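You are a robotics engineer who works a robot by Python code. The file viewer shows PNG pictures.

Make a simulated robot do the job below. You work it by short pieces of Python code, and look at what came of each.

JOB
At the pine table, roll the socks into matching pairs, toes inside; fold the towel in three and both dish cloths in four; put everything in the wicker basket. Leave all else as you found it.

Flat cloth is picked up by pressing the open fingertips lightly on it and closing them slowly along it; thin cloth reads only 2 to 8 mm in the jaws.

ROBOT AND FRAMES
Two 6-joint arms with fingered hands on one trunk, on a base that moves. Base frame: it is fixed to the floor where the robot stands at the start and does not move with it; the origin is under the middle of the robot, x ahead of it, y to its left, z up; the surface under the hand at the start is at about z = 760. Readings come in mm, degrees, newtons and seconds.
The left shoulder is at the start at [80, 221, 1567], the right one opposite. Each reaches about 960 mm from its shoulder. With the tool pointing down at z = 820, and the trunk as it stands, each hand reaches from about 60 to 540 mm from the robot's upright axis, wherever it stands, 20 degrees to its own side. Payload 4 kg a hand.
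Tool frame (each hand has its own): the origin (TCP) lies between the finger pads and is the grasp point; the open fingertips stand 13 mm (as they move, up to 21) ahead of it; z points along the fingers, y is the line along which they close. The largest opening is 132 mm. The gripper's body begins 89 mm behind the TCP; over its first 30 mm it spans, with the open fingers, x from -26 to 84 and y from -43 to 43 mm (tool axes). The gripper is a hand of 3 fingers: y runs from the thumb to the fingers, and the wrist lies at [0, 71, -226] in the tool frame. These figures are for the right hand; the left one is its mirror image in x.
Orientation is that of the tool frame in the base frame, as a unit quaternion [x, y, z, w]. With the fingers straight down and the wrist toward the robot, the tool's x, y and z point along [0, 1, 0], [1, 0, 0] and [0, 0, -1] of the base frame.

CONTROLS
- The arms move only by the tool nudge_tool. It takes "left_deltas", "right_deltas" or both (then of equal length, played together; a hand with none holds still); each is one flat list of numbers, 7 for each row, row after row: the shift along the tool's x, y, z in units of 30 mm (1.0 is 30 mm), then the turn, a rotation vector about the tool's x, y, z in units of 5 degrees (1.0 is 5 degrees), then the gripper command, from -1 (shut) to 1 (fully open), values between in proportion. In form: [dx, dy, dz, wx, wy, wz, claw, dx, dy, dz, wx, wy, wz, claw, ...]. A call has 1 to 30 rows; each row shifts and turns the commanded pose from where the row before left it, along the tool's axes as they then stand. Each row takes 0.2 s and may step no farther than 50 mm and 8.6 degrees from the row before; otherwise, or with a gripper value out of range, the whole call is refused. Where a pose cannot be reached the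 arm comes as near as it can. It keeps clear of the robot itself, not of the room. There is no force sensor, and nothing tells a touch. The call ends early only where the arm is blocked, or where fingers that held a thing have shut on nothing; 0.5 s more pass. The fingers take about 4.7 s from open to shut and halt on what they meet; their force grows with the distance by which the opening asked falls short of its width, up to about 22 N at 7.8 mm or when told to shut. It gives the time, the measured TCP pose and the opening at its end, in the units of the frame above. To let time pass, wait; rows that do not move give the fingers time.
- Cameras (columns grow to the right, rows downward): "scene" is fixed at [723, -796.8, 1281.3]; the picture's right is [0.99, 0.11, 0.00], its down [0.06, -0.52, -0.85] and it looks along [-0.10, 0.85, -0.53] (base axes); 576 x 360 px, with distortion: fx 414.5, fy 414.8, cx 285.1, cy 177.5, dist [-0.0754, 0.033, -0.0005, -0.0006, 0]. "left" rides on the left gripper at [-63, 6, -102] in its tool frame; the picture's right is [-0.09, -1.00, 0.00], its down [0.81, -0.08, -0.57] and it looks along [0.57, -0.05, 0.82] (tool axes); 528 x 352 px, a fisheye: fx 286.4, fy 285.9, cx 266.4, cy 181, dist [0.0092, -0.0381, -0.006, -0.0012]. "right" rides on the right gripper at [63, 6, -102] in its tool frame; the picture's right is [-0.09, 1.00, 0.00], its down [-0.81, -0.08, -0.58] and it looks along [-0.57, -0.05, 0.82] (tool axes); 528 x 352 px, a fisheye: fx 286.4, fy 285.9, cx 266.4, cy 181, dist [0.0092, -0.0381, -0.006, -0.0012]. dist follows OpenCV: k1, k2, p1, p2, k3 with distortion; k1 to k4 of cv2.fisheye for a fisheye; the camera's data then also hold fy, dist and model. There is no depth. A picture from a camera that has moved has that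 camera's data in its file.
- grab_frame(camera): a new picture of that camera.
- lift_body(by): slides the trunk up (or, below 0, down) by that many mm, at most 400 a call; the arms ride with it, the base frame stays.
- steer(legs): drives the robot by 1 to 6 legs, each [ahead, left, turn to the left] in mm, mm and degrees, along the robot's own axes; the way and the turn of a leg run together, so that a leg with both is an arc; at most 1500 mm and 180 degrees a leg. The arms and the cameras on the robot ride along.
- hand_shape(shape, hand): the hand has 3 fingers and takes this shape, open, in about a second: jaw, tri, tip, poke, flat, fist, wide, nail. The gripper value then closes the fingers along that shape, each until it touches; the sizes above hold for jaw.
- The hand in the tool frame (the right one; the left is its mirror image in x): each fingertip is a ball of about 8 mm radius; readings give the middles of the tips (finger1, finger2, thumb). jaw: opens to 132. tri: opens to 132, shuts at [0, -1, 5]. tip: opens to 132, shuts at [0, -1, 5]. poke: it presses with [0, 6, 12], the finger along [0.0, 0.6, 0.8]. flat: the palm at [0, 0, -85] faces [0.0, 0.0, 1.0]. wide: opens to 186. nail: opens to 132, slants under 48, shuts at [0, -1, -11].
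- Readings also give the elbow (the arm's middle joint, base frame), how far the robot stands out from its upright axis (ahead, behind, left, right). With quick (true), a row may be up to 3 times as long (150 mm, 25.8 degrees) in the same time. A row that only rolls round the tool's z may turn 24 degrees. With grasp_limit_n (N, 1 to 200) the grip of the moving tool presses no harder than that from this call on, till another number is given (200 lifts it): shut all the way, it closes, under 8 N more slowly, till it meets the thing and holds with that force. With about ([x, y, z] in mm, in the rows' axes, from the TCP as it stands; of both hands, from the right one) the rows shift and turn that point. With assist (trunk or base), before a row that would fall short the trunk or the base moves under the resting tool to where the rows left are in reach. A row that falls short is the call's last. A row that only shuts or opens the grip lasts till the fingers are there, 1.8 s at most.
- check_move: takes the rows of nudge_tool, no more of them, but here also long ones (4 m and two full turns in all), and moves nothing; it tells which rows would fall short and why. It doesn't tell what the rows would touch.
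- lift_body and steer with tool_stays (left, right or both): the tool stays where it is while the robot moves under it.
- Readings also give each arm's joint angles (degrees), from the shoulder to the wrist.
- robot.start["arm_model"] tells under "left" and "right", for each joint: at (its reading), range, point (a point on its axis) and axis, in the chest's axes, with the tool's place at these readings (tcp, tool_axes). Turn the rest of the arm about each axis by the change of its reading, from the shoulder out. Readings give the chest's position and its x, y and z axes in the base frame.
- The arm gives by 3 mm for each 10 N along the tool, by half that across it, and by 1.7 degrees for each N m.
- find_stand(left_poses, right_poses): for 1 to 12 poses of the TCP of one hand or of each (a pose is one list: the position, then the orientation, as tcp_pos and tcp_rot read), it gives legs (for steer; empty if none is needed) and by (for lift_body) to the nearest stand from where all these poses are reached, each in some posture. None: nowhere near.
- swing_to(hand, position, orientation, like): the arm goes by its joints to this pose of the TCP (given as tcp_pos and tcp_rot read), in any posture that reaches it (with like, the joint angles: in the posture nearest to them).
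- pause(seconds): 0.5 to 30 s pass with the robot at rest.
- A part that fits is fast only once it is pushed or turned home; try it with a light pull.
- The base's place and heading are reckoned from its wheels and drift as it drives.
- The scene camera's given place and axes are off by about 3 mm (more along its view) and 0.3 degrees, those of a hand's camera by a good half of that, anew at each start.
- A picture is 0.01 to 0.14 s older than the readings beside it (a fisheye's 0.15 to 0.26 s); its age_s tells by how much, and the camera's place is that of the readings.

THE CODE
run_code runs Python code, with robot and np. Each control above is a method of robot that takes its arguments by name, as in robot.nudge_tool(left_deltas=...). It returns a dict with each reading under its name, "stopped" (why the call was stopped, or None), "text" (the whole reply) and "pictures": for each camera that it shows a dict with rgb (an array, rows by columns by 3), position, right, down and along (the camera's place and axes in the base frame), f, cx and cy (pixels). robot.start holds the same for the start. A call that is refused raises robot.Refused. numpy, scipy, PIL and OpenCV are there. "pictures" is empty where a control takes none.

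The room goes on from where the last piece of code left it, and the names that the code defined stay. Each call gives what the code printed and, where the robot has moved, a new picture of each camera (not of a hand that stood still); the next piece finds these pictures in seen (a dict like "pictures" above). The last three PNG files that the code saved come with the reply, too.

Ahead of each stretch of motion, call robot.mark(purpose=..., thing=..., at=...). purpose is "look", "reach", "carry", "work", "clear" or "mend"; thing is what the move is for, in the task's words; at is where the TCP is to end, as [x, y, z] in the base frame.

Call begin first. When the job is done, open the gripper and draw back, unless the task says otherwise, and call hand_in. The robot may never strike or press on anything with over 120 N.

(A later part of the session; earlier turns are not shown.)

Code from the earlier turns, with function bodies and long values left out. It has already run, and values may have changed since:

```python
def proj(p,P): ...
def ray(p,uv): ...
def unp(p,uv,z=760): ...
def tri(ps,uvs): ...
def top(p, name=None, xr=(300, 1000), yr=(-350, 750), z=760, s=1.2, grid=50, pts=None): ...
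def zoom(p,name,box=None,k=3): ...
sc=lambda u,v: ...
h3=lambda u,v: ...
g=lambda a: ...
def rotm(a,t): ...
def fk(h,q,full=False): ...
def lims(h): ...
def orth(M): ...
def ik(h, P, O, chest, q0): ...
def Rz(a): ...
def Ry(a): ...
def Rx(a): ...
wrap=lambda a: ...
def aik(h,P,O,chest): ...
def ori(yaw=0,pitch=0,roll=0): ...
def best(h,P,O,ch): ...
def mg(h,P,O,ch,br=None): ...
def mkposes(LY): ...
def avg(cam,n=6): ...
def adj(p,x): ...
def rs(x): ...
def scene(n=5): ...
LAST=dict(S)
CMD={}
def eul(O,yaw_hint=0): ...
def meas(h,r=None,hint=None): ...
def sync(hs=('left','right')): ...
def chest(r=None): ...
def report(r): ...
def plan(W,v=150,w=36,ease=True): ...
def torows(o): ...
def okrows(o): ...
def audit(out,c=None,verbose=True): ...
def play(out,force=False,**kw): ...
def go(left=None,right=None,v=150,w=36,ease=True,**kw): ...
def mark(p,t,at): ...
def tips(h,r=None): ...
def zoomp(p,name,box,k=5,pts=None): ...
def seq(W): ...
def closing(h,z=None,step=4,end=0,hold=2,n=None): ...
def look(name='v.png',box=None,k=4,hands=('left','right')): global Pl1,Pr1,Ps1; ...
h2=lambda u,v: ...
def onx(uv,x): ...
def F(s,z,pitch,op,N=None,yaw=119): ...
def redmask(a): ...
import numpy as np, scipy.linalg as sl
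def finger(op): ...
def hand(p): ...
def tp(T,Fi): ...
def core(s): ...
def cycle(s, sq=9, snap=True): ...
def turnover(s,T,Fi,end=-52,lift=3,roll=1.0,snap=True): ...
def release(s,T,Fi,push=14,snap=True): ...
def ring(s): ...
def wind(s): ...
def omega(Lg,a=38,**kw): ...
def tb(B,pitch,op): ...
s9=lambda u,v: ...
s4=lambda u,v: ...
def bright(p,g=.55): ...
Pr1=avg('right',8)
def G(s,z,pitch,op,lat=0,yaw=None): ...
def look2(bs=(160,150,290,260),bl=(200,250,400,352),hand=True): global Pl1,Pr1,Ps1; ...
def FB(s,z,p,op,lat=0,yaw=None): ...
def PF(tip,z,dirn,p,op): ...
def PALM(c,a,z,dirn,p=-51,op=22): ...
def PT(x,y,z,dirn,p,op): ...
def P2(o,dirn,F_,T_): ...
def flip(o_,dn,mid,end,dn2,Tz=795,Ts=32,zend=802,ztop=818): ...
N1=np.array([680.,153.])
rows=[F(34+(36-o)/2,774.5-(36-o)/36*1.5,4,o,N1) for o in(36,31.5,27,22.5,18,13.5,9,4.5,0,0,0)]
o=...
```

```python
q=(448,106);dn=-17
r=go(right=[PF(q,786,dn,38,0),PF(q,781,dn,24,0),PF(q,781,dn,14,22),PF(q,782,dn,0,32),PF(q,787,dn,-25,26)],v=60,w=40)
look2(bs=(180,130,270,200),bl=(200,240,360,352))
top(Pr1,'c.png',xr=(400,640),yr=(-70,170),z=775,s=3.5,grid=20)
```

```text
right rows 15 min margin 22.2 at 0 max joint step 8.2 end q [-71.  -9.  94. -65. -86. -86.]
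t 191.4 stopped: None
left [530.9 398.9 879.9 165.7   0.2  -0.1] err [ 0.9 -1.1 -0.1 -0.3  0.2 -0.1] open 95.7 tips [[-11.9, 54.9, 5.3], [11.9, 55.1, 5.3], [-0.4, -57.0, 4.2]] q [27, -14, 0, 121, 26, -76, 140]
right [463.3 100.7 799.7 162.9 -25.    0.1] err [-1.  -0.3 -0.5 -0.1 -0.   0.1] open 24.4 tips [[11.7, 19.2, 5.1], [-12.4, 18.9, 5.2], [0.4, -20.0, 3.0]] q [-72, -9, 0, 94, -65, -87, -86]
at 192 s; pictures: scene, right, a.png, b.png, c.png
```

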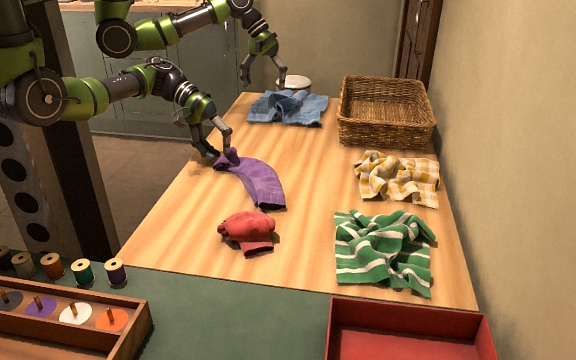

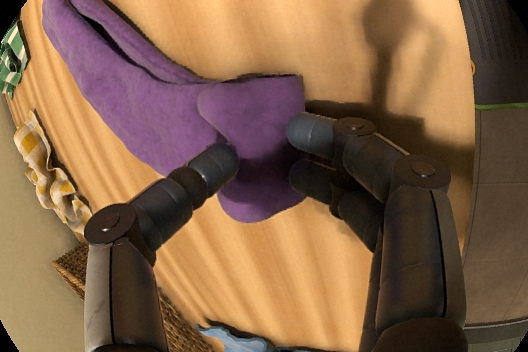

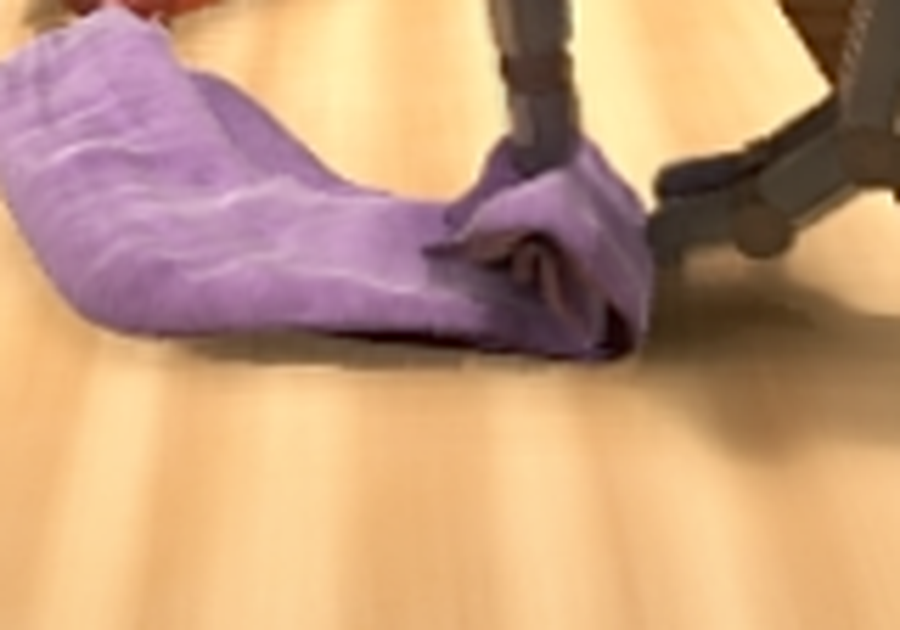

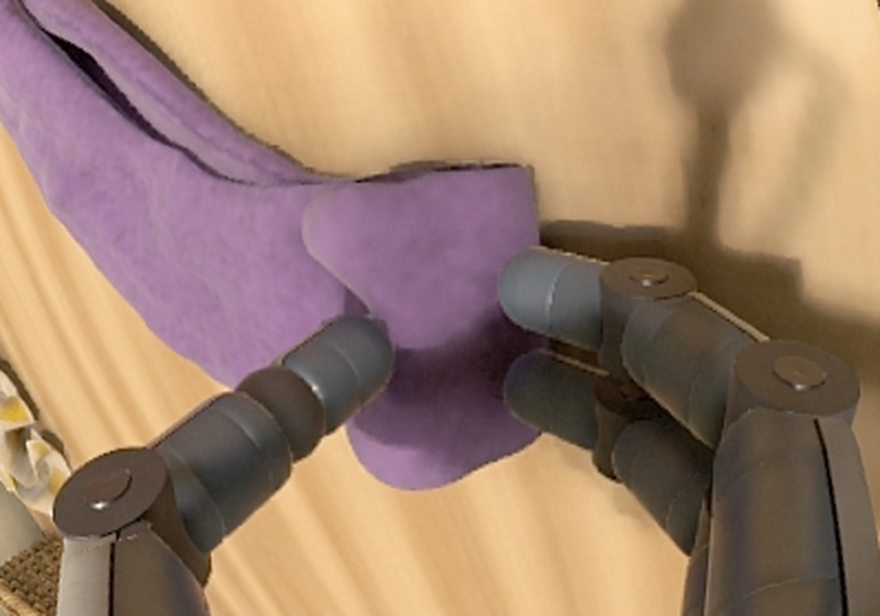

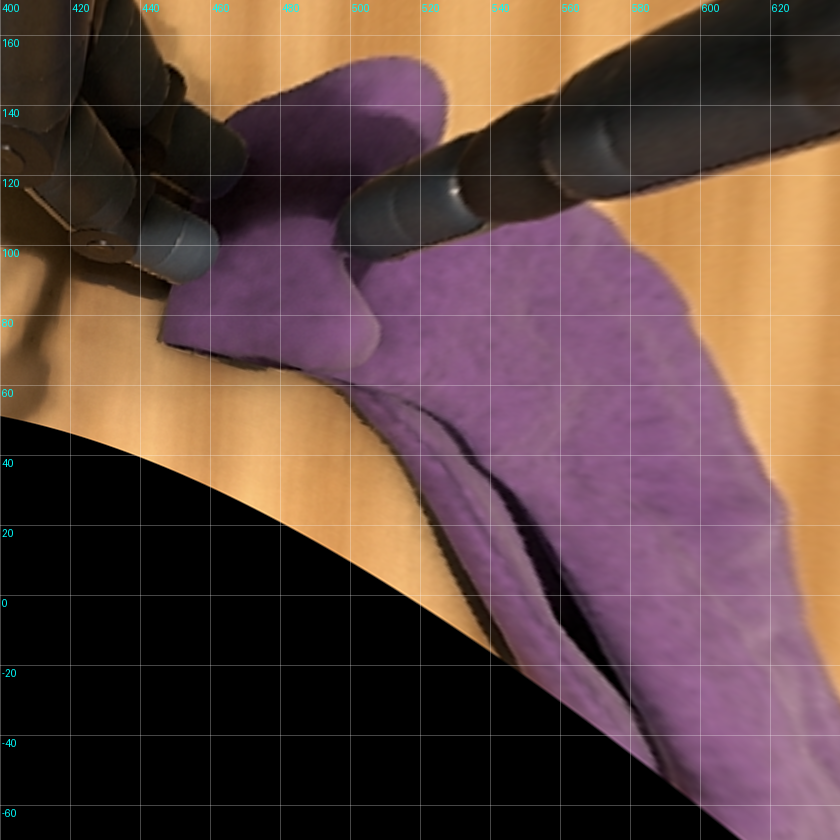

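```python
o_=(450,105);dn=-17
mark('mend','purple socks',(486,94,790))
r=go(right=[P2(o_,dn,(0,789),(42,799)),P2(o_,dn,(3,790),(39,787)),P2(o_,dn,(11,790),(26.5,786))],v=50,w=40)
r=play(seq({'right':[CMD['right']]*2}))
G0=np.array(o_,float)
r=go(right=[G(27,800,40,0),G(36,799,60,0),G(42,791,52,0)],v=50,w=40)
look2(bs=(180,130,270,200),bl=(210,240,370,352))
```

```text
right rows 9 min margin 29.0 at 0 max joint step 9.4 end q [ -46.   -4.   98.  -23.  -82. -117.]
t 194.1 stopped: None
left [531.1 398.8 879.8 165.7   0.3  -0.2] err [ 1.1 -1.2 -0.2 -0.3  0.3 -0.2] open 95.7 tips [[-11.9, 54.9, 5.3], [11.9, 55.1, 5.3], [-0.4, -57.0, 4.2]] q [27, -14, 0, 121, 26, -76, 140]
right [468.6  99.  792.2 163.   14.5   0. ] err [-0.5 -0.2 -0.4  0.  -0.   0. ] open 9.4 tips [[12.3, 8.3, 3.5], [-11.9, 9.4, 1.6], [0.2, -4.2, 0.3]] q [-46, -4, 0, 98, -23, -83, -116]
right rows 2 min margin 32.6 at 0 max joint step 0.0 end q [ -46.   -4.   98.  -23.  -82. -117.]
t 194.7 stopped: None
left [531.1 398.8 879.8 165.7   0.3  -0.2] err [ 1.1 -1.2 -0.2 -0.3  0.3 -0.2] open 95.7 tips [[-11.9, 54.9, 5.3], [11.9, 55.1, 5.3], [-0.4, -57.0, 4.2]] q [27, -14, 0, 121, 26, -76, 140]
right [468.6  99.1 792.1 163.   14.5   0. ] err [-0.5 -0.1 -0.5  0.  -0.   0. ] open 9.1 tips [[12.3, 8.3, 3.5], [-11.9, 9.4, 1.6], [0.2, -4.2, 0.3]] q [-46, -4, 0, 98, -23, -83, -116]
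right rows 10 min margin 20.1 at 8 max joint step 8.2 end q [ -27.   13.   70.    8.  -92. -137.]
t 197.3 stopped: None
left [531.1 398.9 879.8 165.7   0.3  -0.2] err [ 1.1 -1.1 -0.2 -0.3  0.3 -0.2] open 95.7 tips [[-11.9, 54.9, 5.3], [11.9, 55.1, 5.3], [-0.4, -57.0, 4.2]] q [27, -14, 0, 121, 26, -76, 140]
right [489.9  92.4 790.5 163.4  52.2  -0.5] err [-0.3 -0.3 -0.5  0.4  0.2 -0.5] open 8.3 tips [[12.0, 8.2, 4.0], [-11.9, 9.4, 1.6], [0.2, -4.2, 0.3]] q [-27, 13, 0, 71, 9, -92, -136]
at 197 s; pictures: scene, right, a.png, b.png, c.png
```

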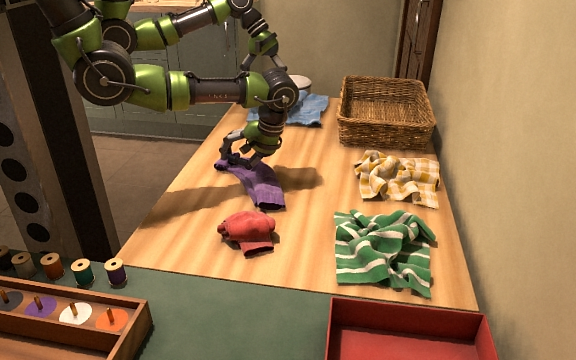

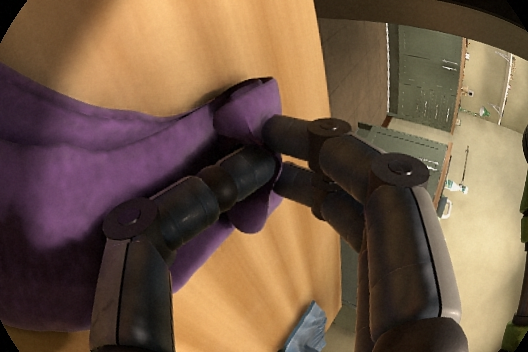

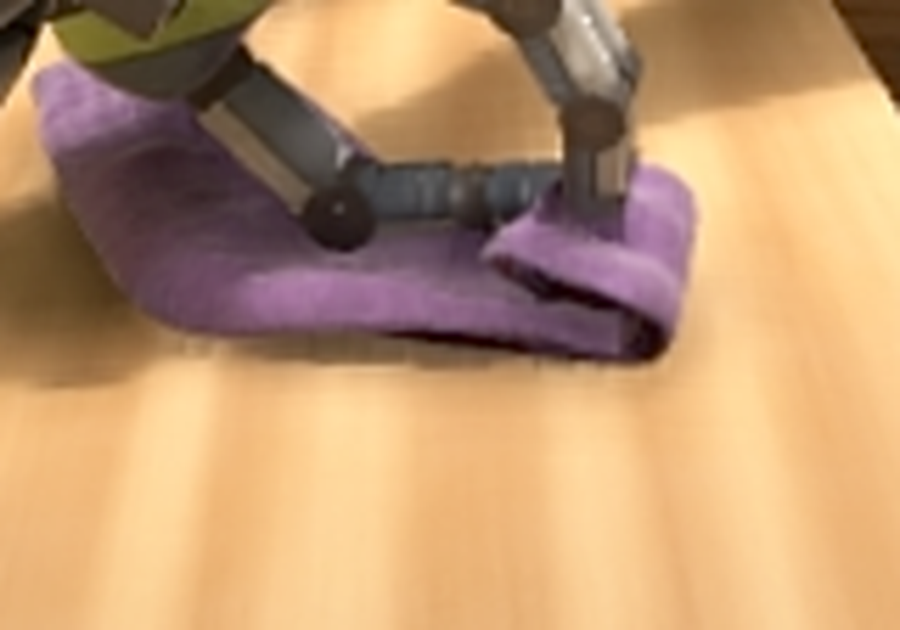

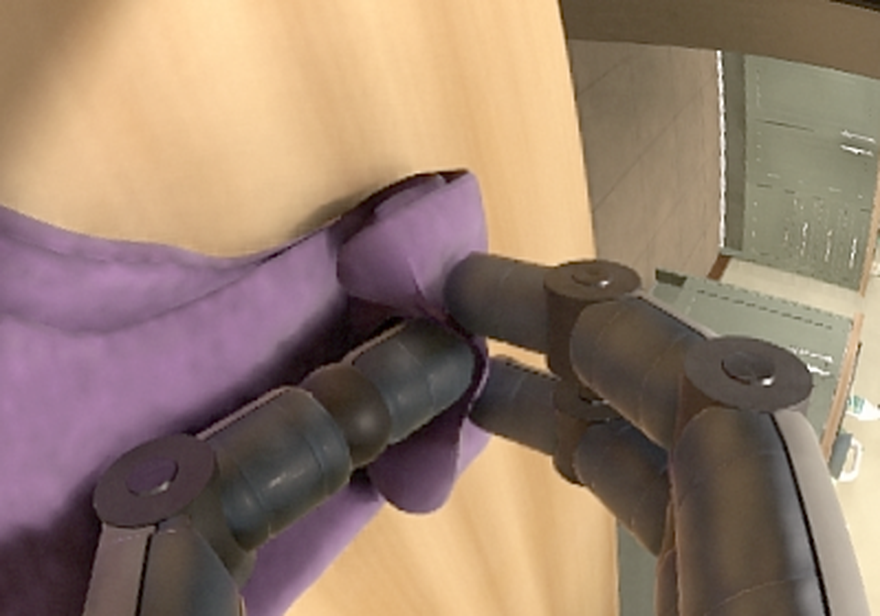

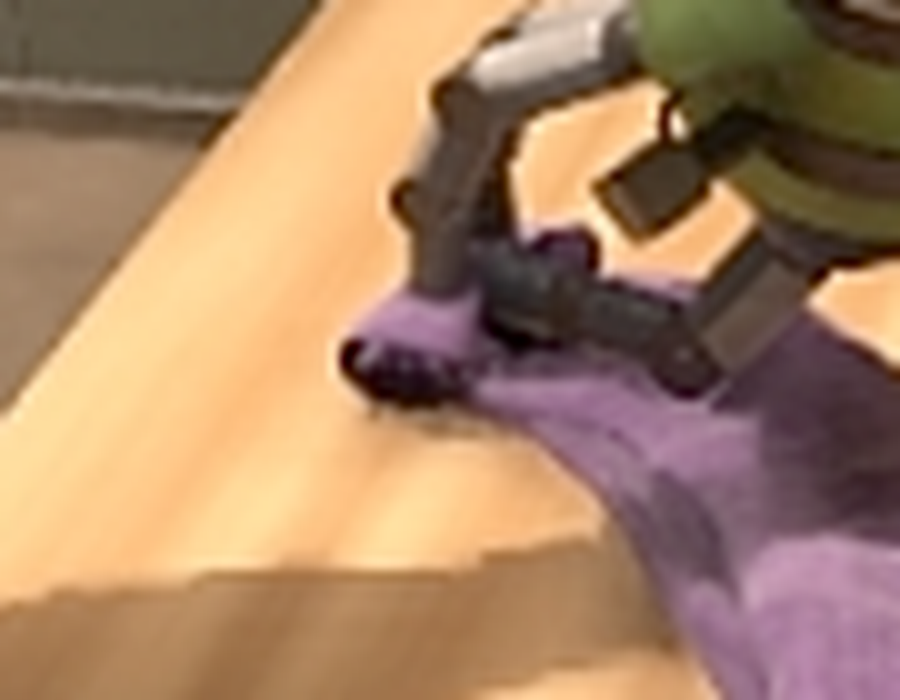

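```python
Pl1=avg('left',16);Pr1=avg('right',10);Ps1=scene(16)
a=zoomp(bright(Pl1,.55),'a.png',(240,280,296,322),16);a.rotate(180).save('a.png')
zoomp(bright(Pr1,.5),'b.png',(190,65,310,240),6)
zoomp(bright(Ps1,.55),'c.png',(208,150,248,178),22)
```

```text
at 197 s; pictures: a.png, b.png, c.png
```

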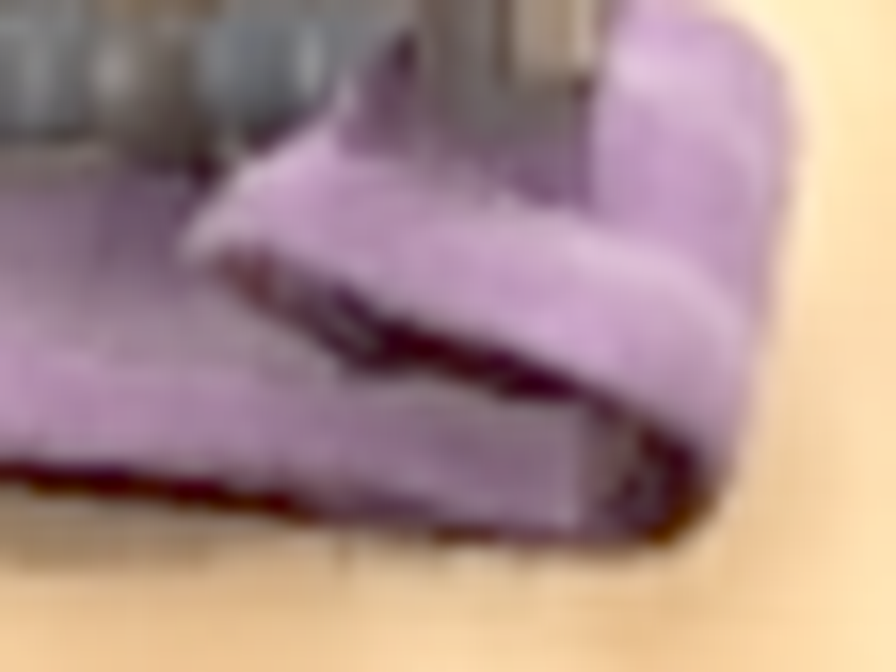

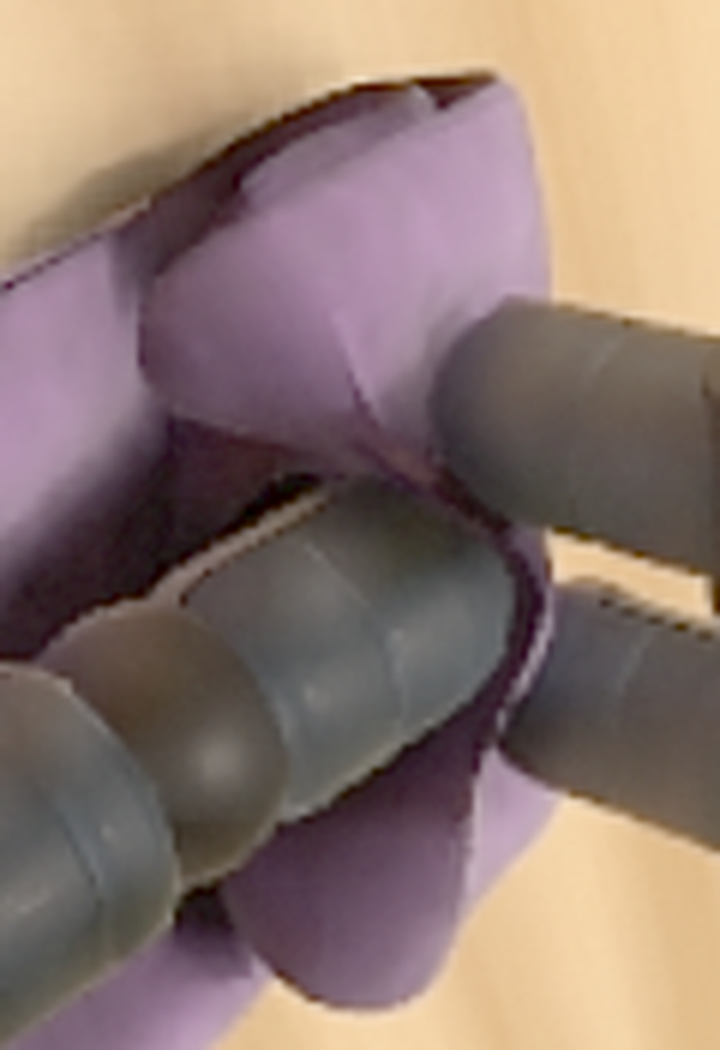

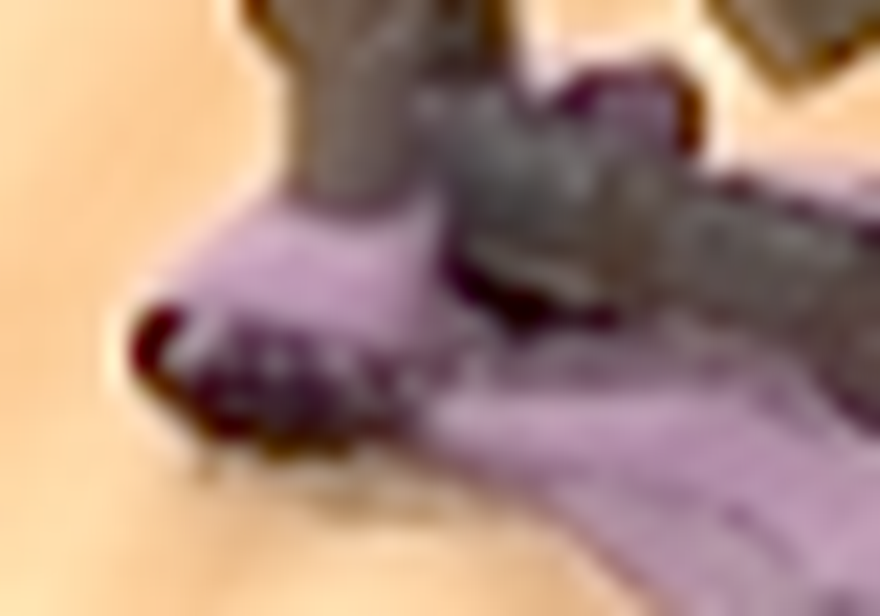

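```python
Ps1=scene(8);Pl1=avg('left',6);Pr1=avg('right',4)
zoomp(bright(Ps1,.8),'a.png',(0,0,576,360),2.2)
zoomp(bright(Pr1,.65),'b.png',(0,0,528,352),2)
zoomp(bright(Pl1,.8),'c.png',(0,0,528,352),2)
```

```text
at 197 s; pictures: a.png, b.png, c.png
```

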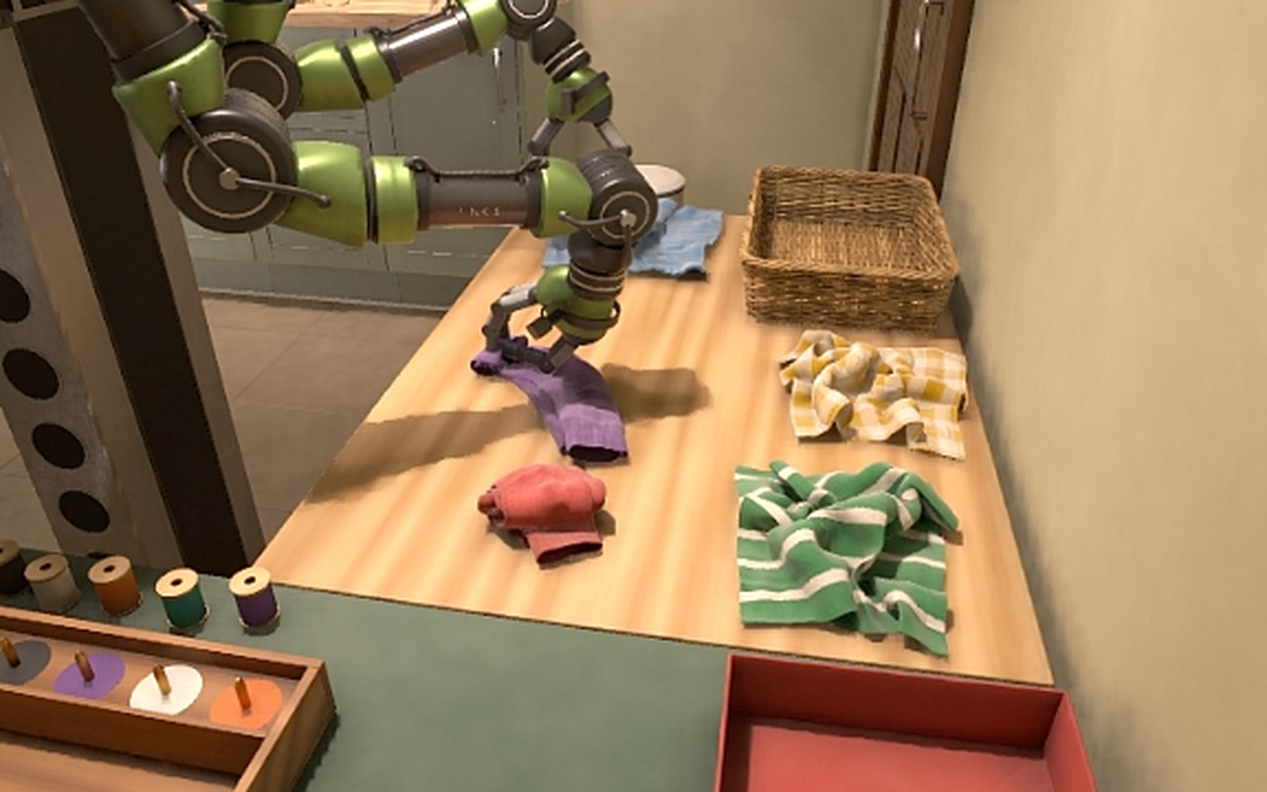

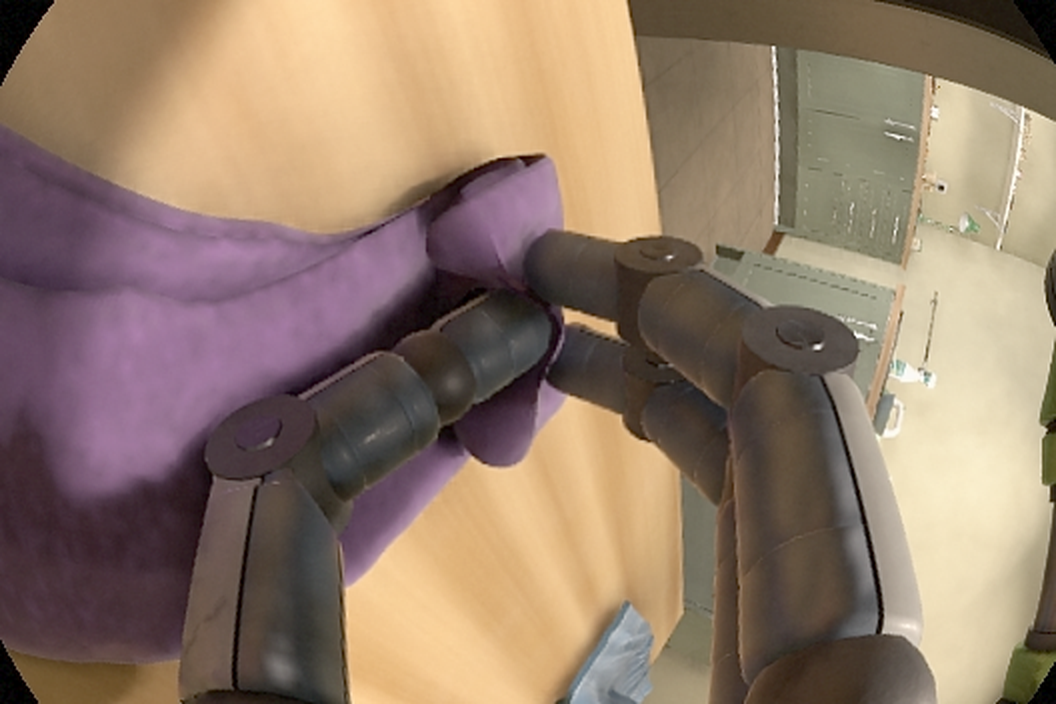

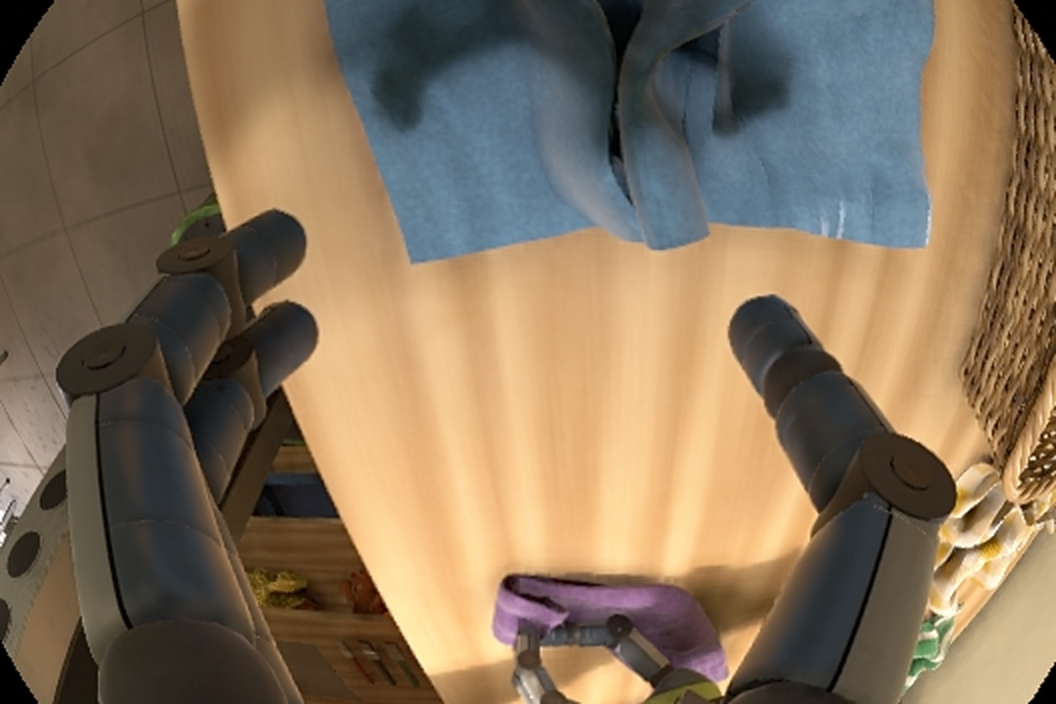

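```python
look2((200,135,300,215),(230,265,380,352))
print(tips('right').round(1), LAST['right_opening'])
```

```text
[[478.6  83.3 794.5]
 [486.7 105.8 797. ]
 [492.1  91.5 787. ]] 8.3
at 197 s; pictures: a.png, b.png, c.png
```

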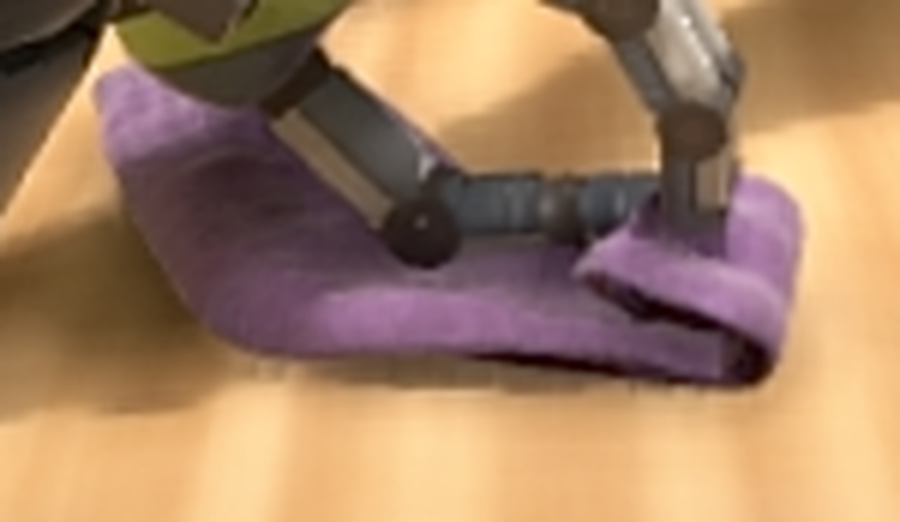

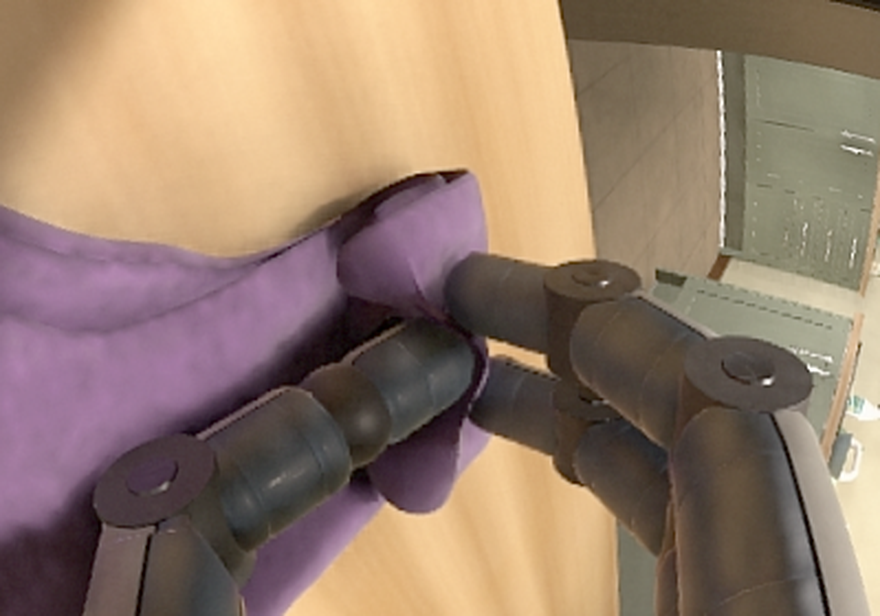

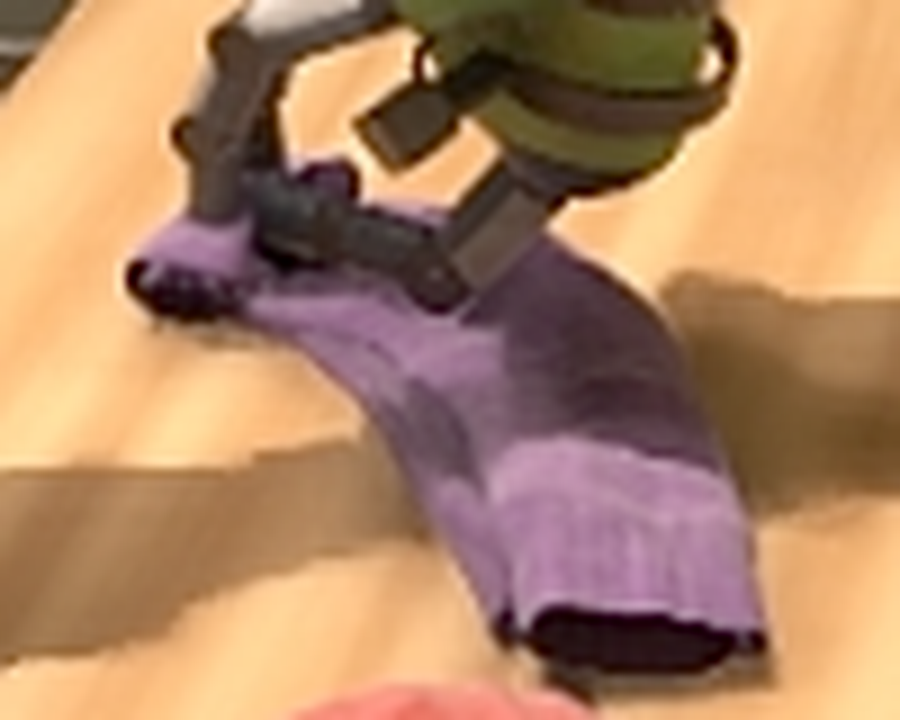

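```python
o_=np.array([464,100.]);dn=-17
mark('work','roll the purple socks',(495,91,792))
F=(484,94)
go(right=[PF(F,789,dn,28,0),PF(F,785,dn,4,0),PF(F,784,dn,-10,10),PF(F,784,dn,-18,22)],w=40)
look2((200,135,300,215),(230,265,380,352))
print(tips('right').round(1))
```

```text
right rows 12 min margin 23.0 at 0 max joint step 8.3 end q [-60.  -8.  95. -58. -78. -94.]
t 200.3 stopped: None
left [530.9 398.8 879.9 165.7   0.3  -0.2] err [ 0.9 -1.2 -0.1 -0.3  0.3 -0.2] open 95.7 tips [[-11.9, 54.9, 5.3], [11.9, 55.1, 5.3], [-0.4, -57.0, 4.2]] q [27, -14, 0, 121, 26, -76, 140]
right [499.4  89.1 793.8 163.1 -17.8   0.1] err [-0.5 -0.1 -0.6  0.1  0.2  0.1] open 20.8 tips [[12.4, 18.3, 4.7], [-11.7, 19.0, 4.5], [0.2, -19.7, 4.5]] q [-61, -8, 0, 96, -58, -78, -94]
[[480.5  81.9 783.8]
 [486.8 105.1 783.7]
 [518.6  83.  795.5]]
at 200 s; pictures: scene, right, a.png, b.png, c.png
```

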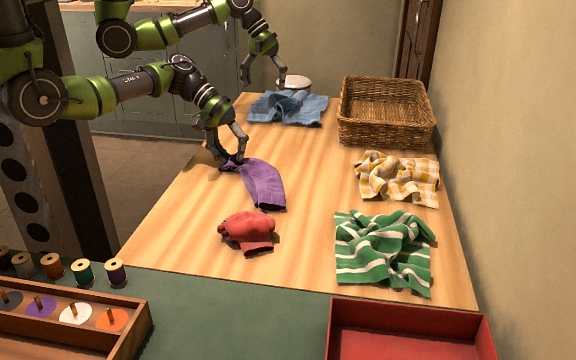

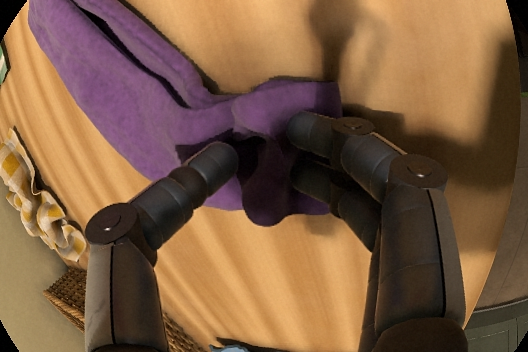

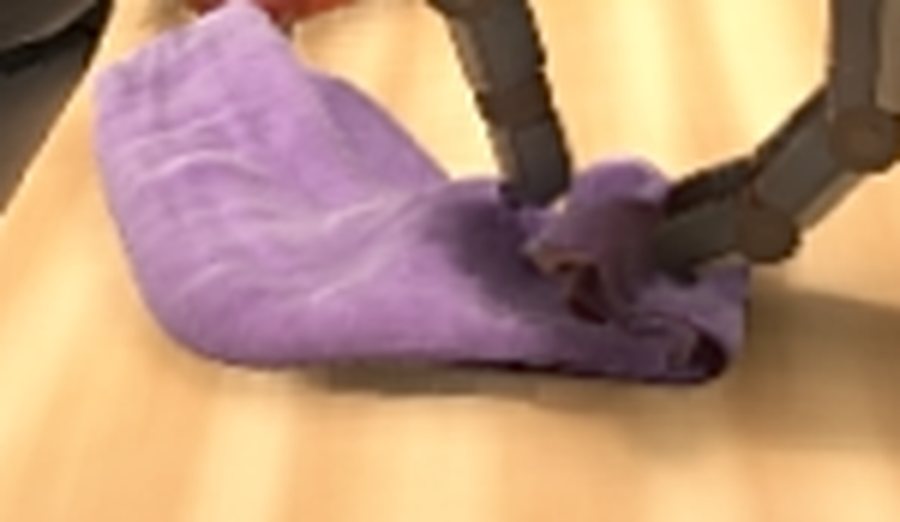

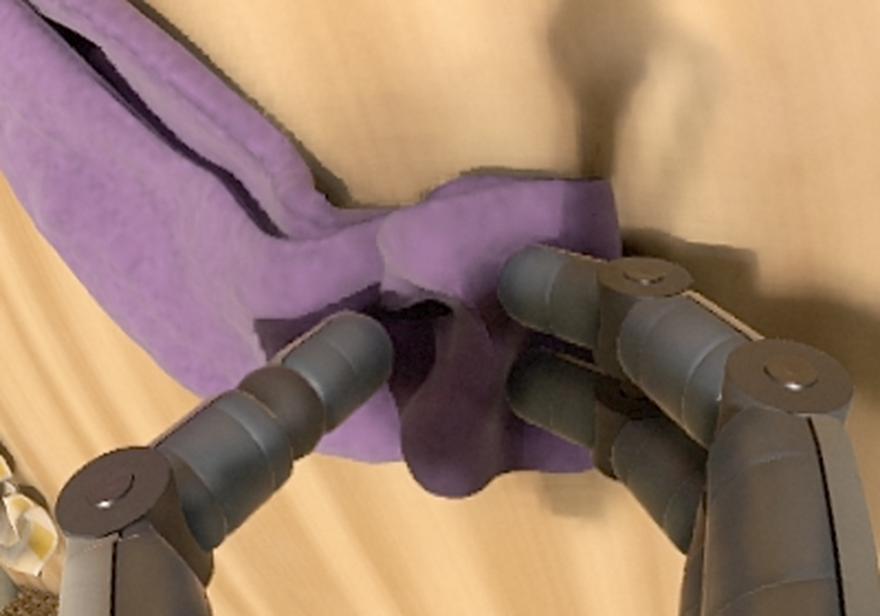

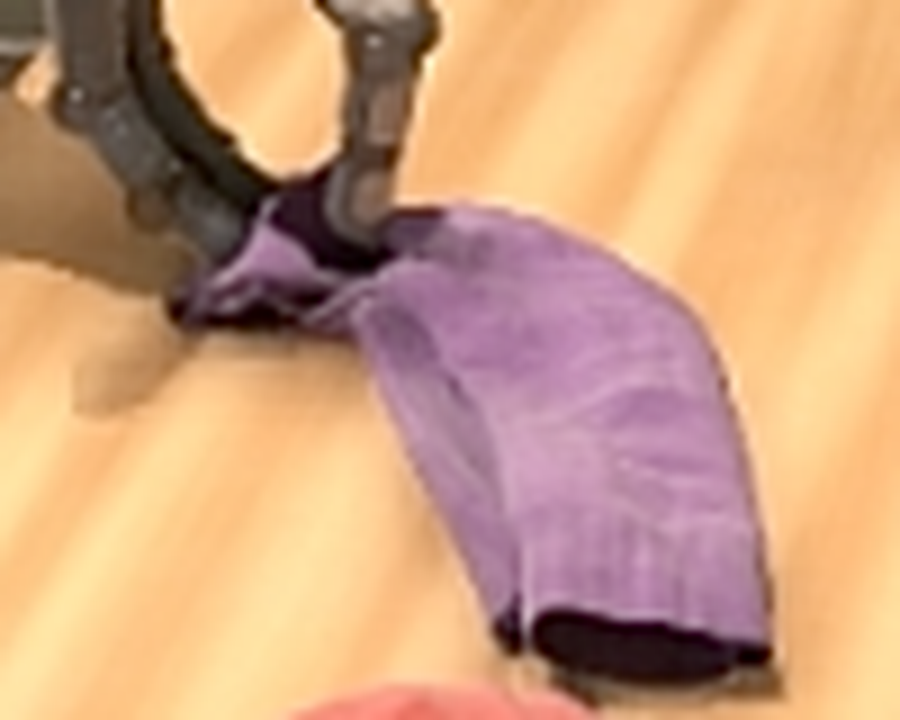

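```python
go(right=[P2(o_,dn,(21,788),(52,808)),P2(o_,dn,(20,798),(42,806)),P2(o_,dn,(12,801),(38,789)),P2(o_,dn,(-10,796),(35,787))],v=70,w=40)
look2((200,135,300,215),(230,265,380,352))
print(tips('right').round(1))
```

```text
right rows 18 min margin 29.4 at 13 max joint step 9.4 end q [ -46.   -4.   99.  -26.  -82. -116.]
t 204.9 stopped: None
left [531.1 398.8 879.9 165.7   0.3  -0.2] err [ 1.1 -1.2 -0.1 -0.3  0.3 -0.2] open 95.7 tips [[-11.9, 54.9, 5.3], [11.9, 55.1, 5.3], [-0.4, -57.0, 4.2]] q [27, -14, 0, 121, 26, -76, 140]
right [476.3  96.1 795.9 163.2  11.6  -0.2] err [-0.6  0.  -0.3  0.2  0.3 -0.2] open 30.7 tips [[12.2, 22.7, 4.4], [-11.6, 23.2, 5.1], [0.8, -23.8, 4.3]] q [-46, -4, 0, 99, -25, -82, -116]
[[450.6  91.1 796.1]
 [456.9 114.1 795.6]
 [497.6  88.9 786.9]]
at 205 s; pictures: scene, right, a.png, b.png, c.png
```

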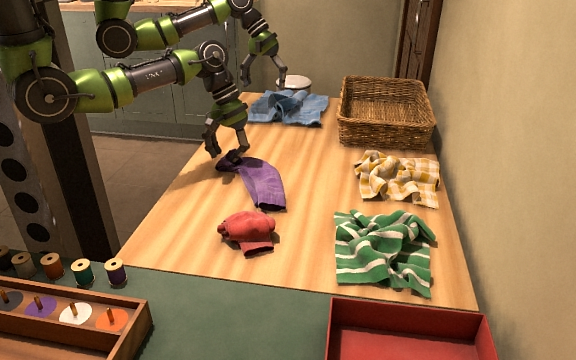

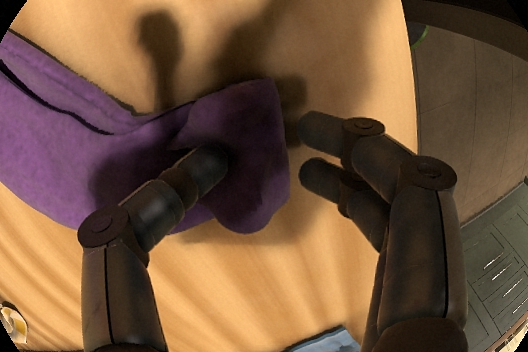

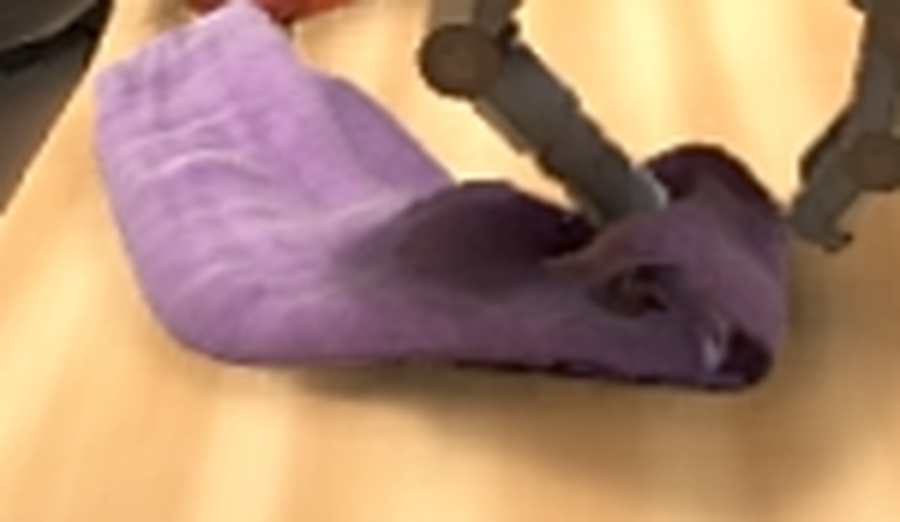

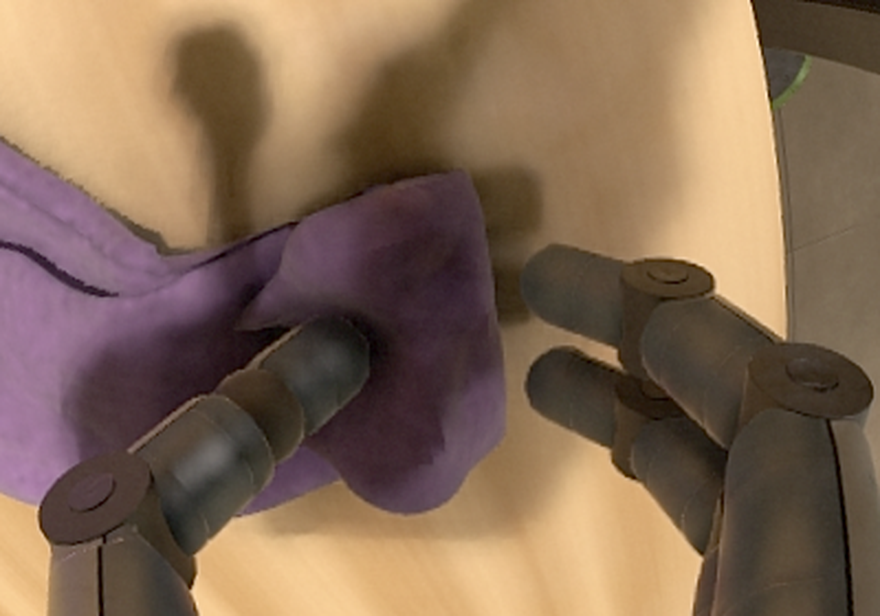

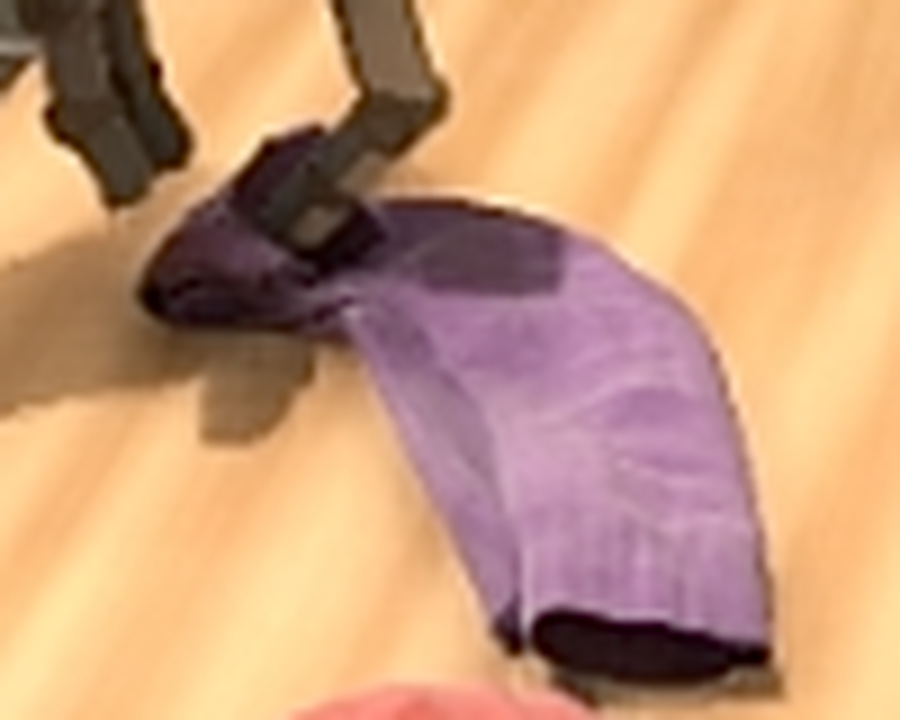

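```python
top(bright(Pr1,.6),'a.png',(420,680),(-100,170),z=775,s=3.4,grid=20,pts=tips('right'))
top(bright(Pl1,.8),'b.png',(420,680),(-100,170),z=768,s=3.4,grid=20)
```

```text
at 205 s; pictures: a.png, b.png
```

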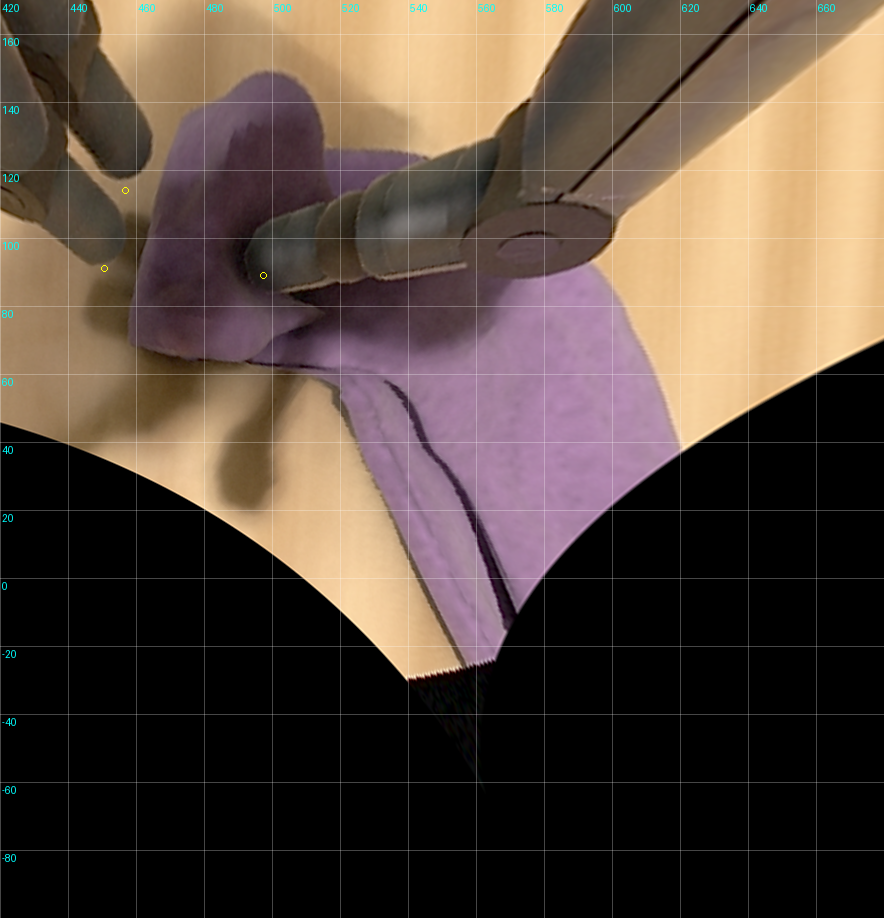

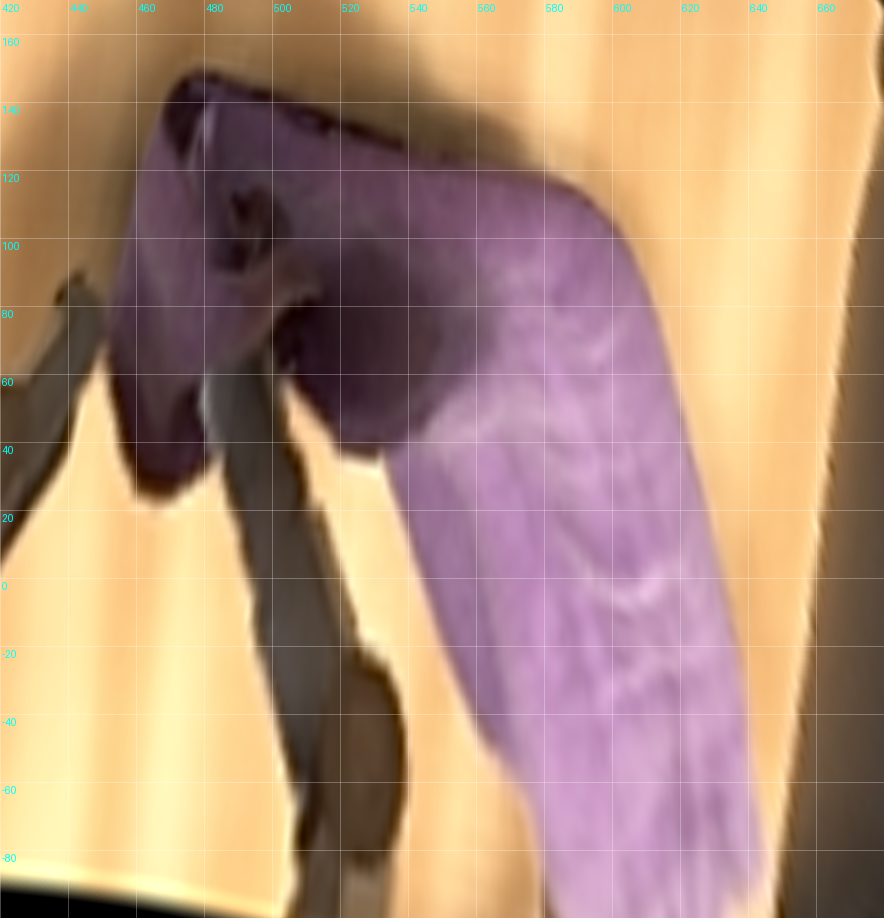

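```python
mark('work','roll the purple socks',(535,78,798))
go(right=[P2(o_,dn,(-12,783),(34,787)),P2(o_,dn,(-11,770.5),(32,788))],v=60,w=40)
c=CMD['right'].copy();print(c);d=np.array([np.cos(np.radians(dn)),np.sin(np.radians(dn))]);p=c[:2]+2*d
go(right=[PT(*(c[:2]+d),c[2]-1,dn,-26,c[6]/2),PT(*p,c[2]-1.5,dn,-28,0)],grasp_limit_n=14)
look2((200,135,300,215),(230,265,380,352))
print(tips('right').round(1))
```

```text
right rows 6 min margin 32.6 at 6 max joint step 7.6 end q [-68.  -8.  92. -63. -82. -87.]
t 206.6 stopped: None
left [530.9 398.9 880.  165.7   0.2  -0.1] err [ 0.9 -1.1  0.  -0.3  0.2 -0.1] open 95.7 tips [[-11.9, 54.9, 5.3], [11.9, 55.1, 5.3], [-0.4, -57.0, 4.2]] q [27, -14, 0, 121, 26, -76, 140]
right [471.5  97.7 782.9 162.9 -21.9  -0. ] err [-0.8  0.2 -0.8 -0.1  0.2 -0. ] open 30.7 tips [[12.2, 22.7, 4.4], [-11.6, 23.2, 5.1], [0.8, -23.8, 4.3]] q [-68, -8, 0, 92, -62, -83, -87]
[472.3  97.5 783.7 163.  -22.1   0.   30.4]
right rows 7 min margin 30.8 at 7 max joint step 1.5 end q [-70.  -8.  89. -69. -84. -82.]
t 208.5 stopped: None
left [530.9 398.8 879.9 165.7   0.2  -0.1] err [ 0.9 -1.2 -0.1 -0.3  0.2 -0.1] open 95.7 tips [[-11.9, 54.9, 5.3], [11.9, 55.1, 5.3], [-0.4, -57.0, 4.2]] q [27, -14, 0, 121, 26, -76, 140]
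right [473.1  97.7 781.2 163.  -27.8   0.2] err [-1.1  0.8 -1.   0.   0.2  0.2] open 11.2 tips [[12.3, 9.3, 2.7], [-11.9, 8.5, 3.0], [-0.6, -9.1, 0.6]] q [-71, -8, 0, 89, -68, -85, -82]
[[462.8  88.  774.5]
 [470.7 110.9 774.6]
 [481.2  95.8 784.9]]
at 210 s; pictures: scene, right, a.png, b.png, c.png
```

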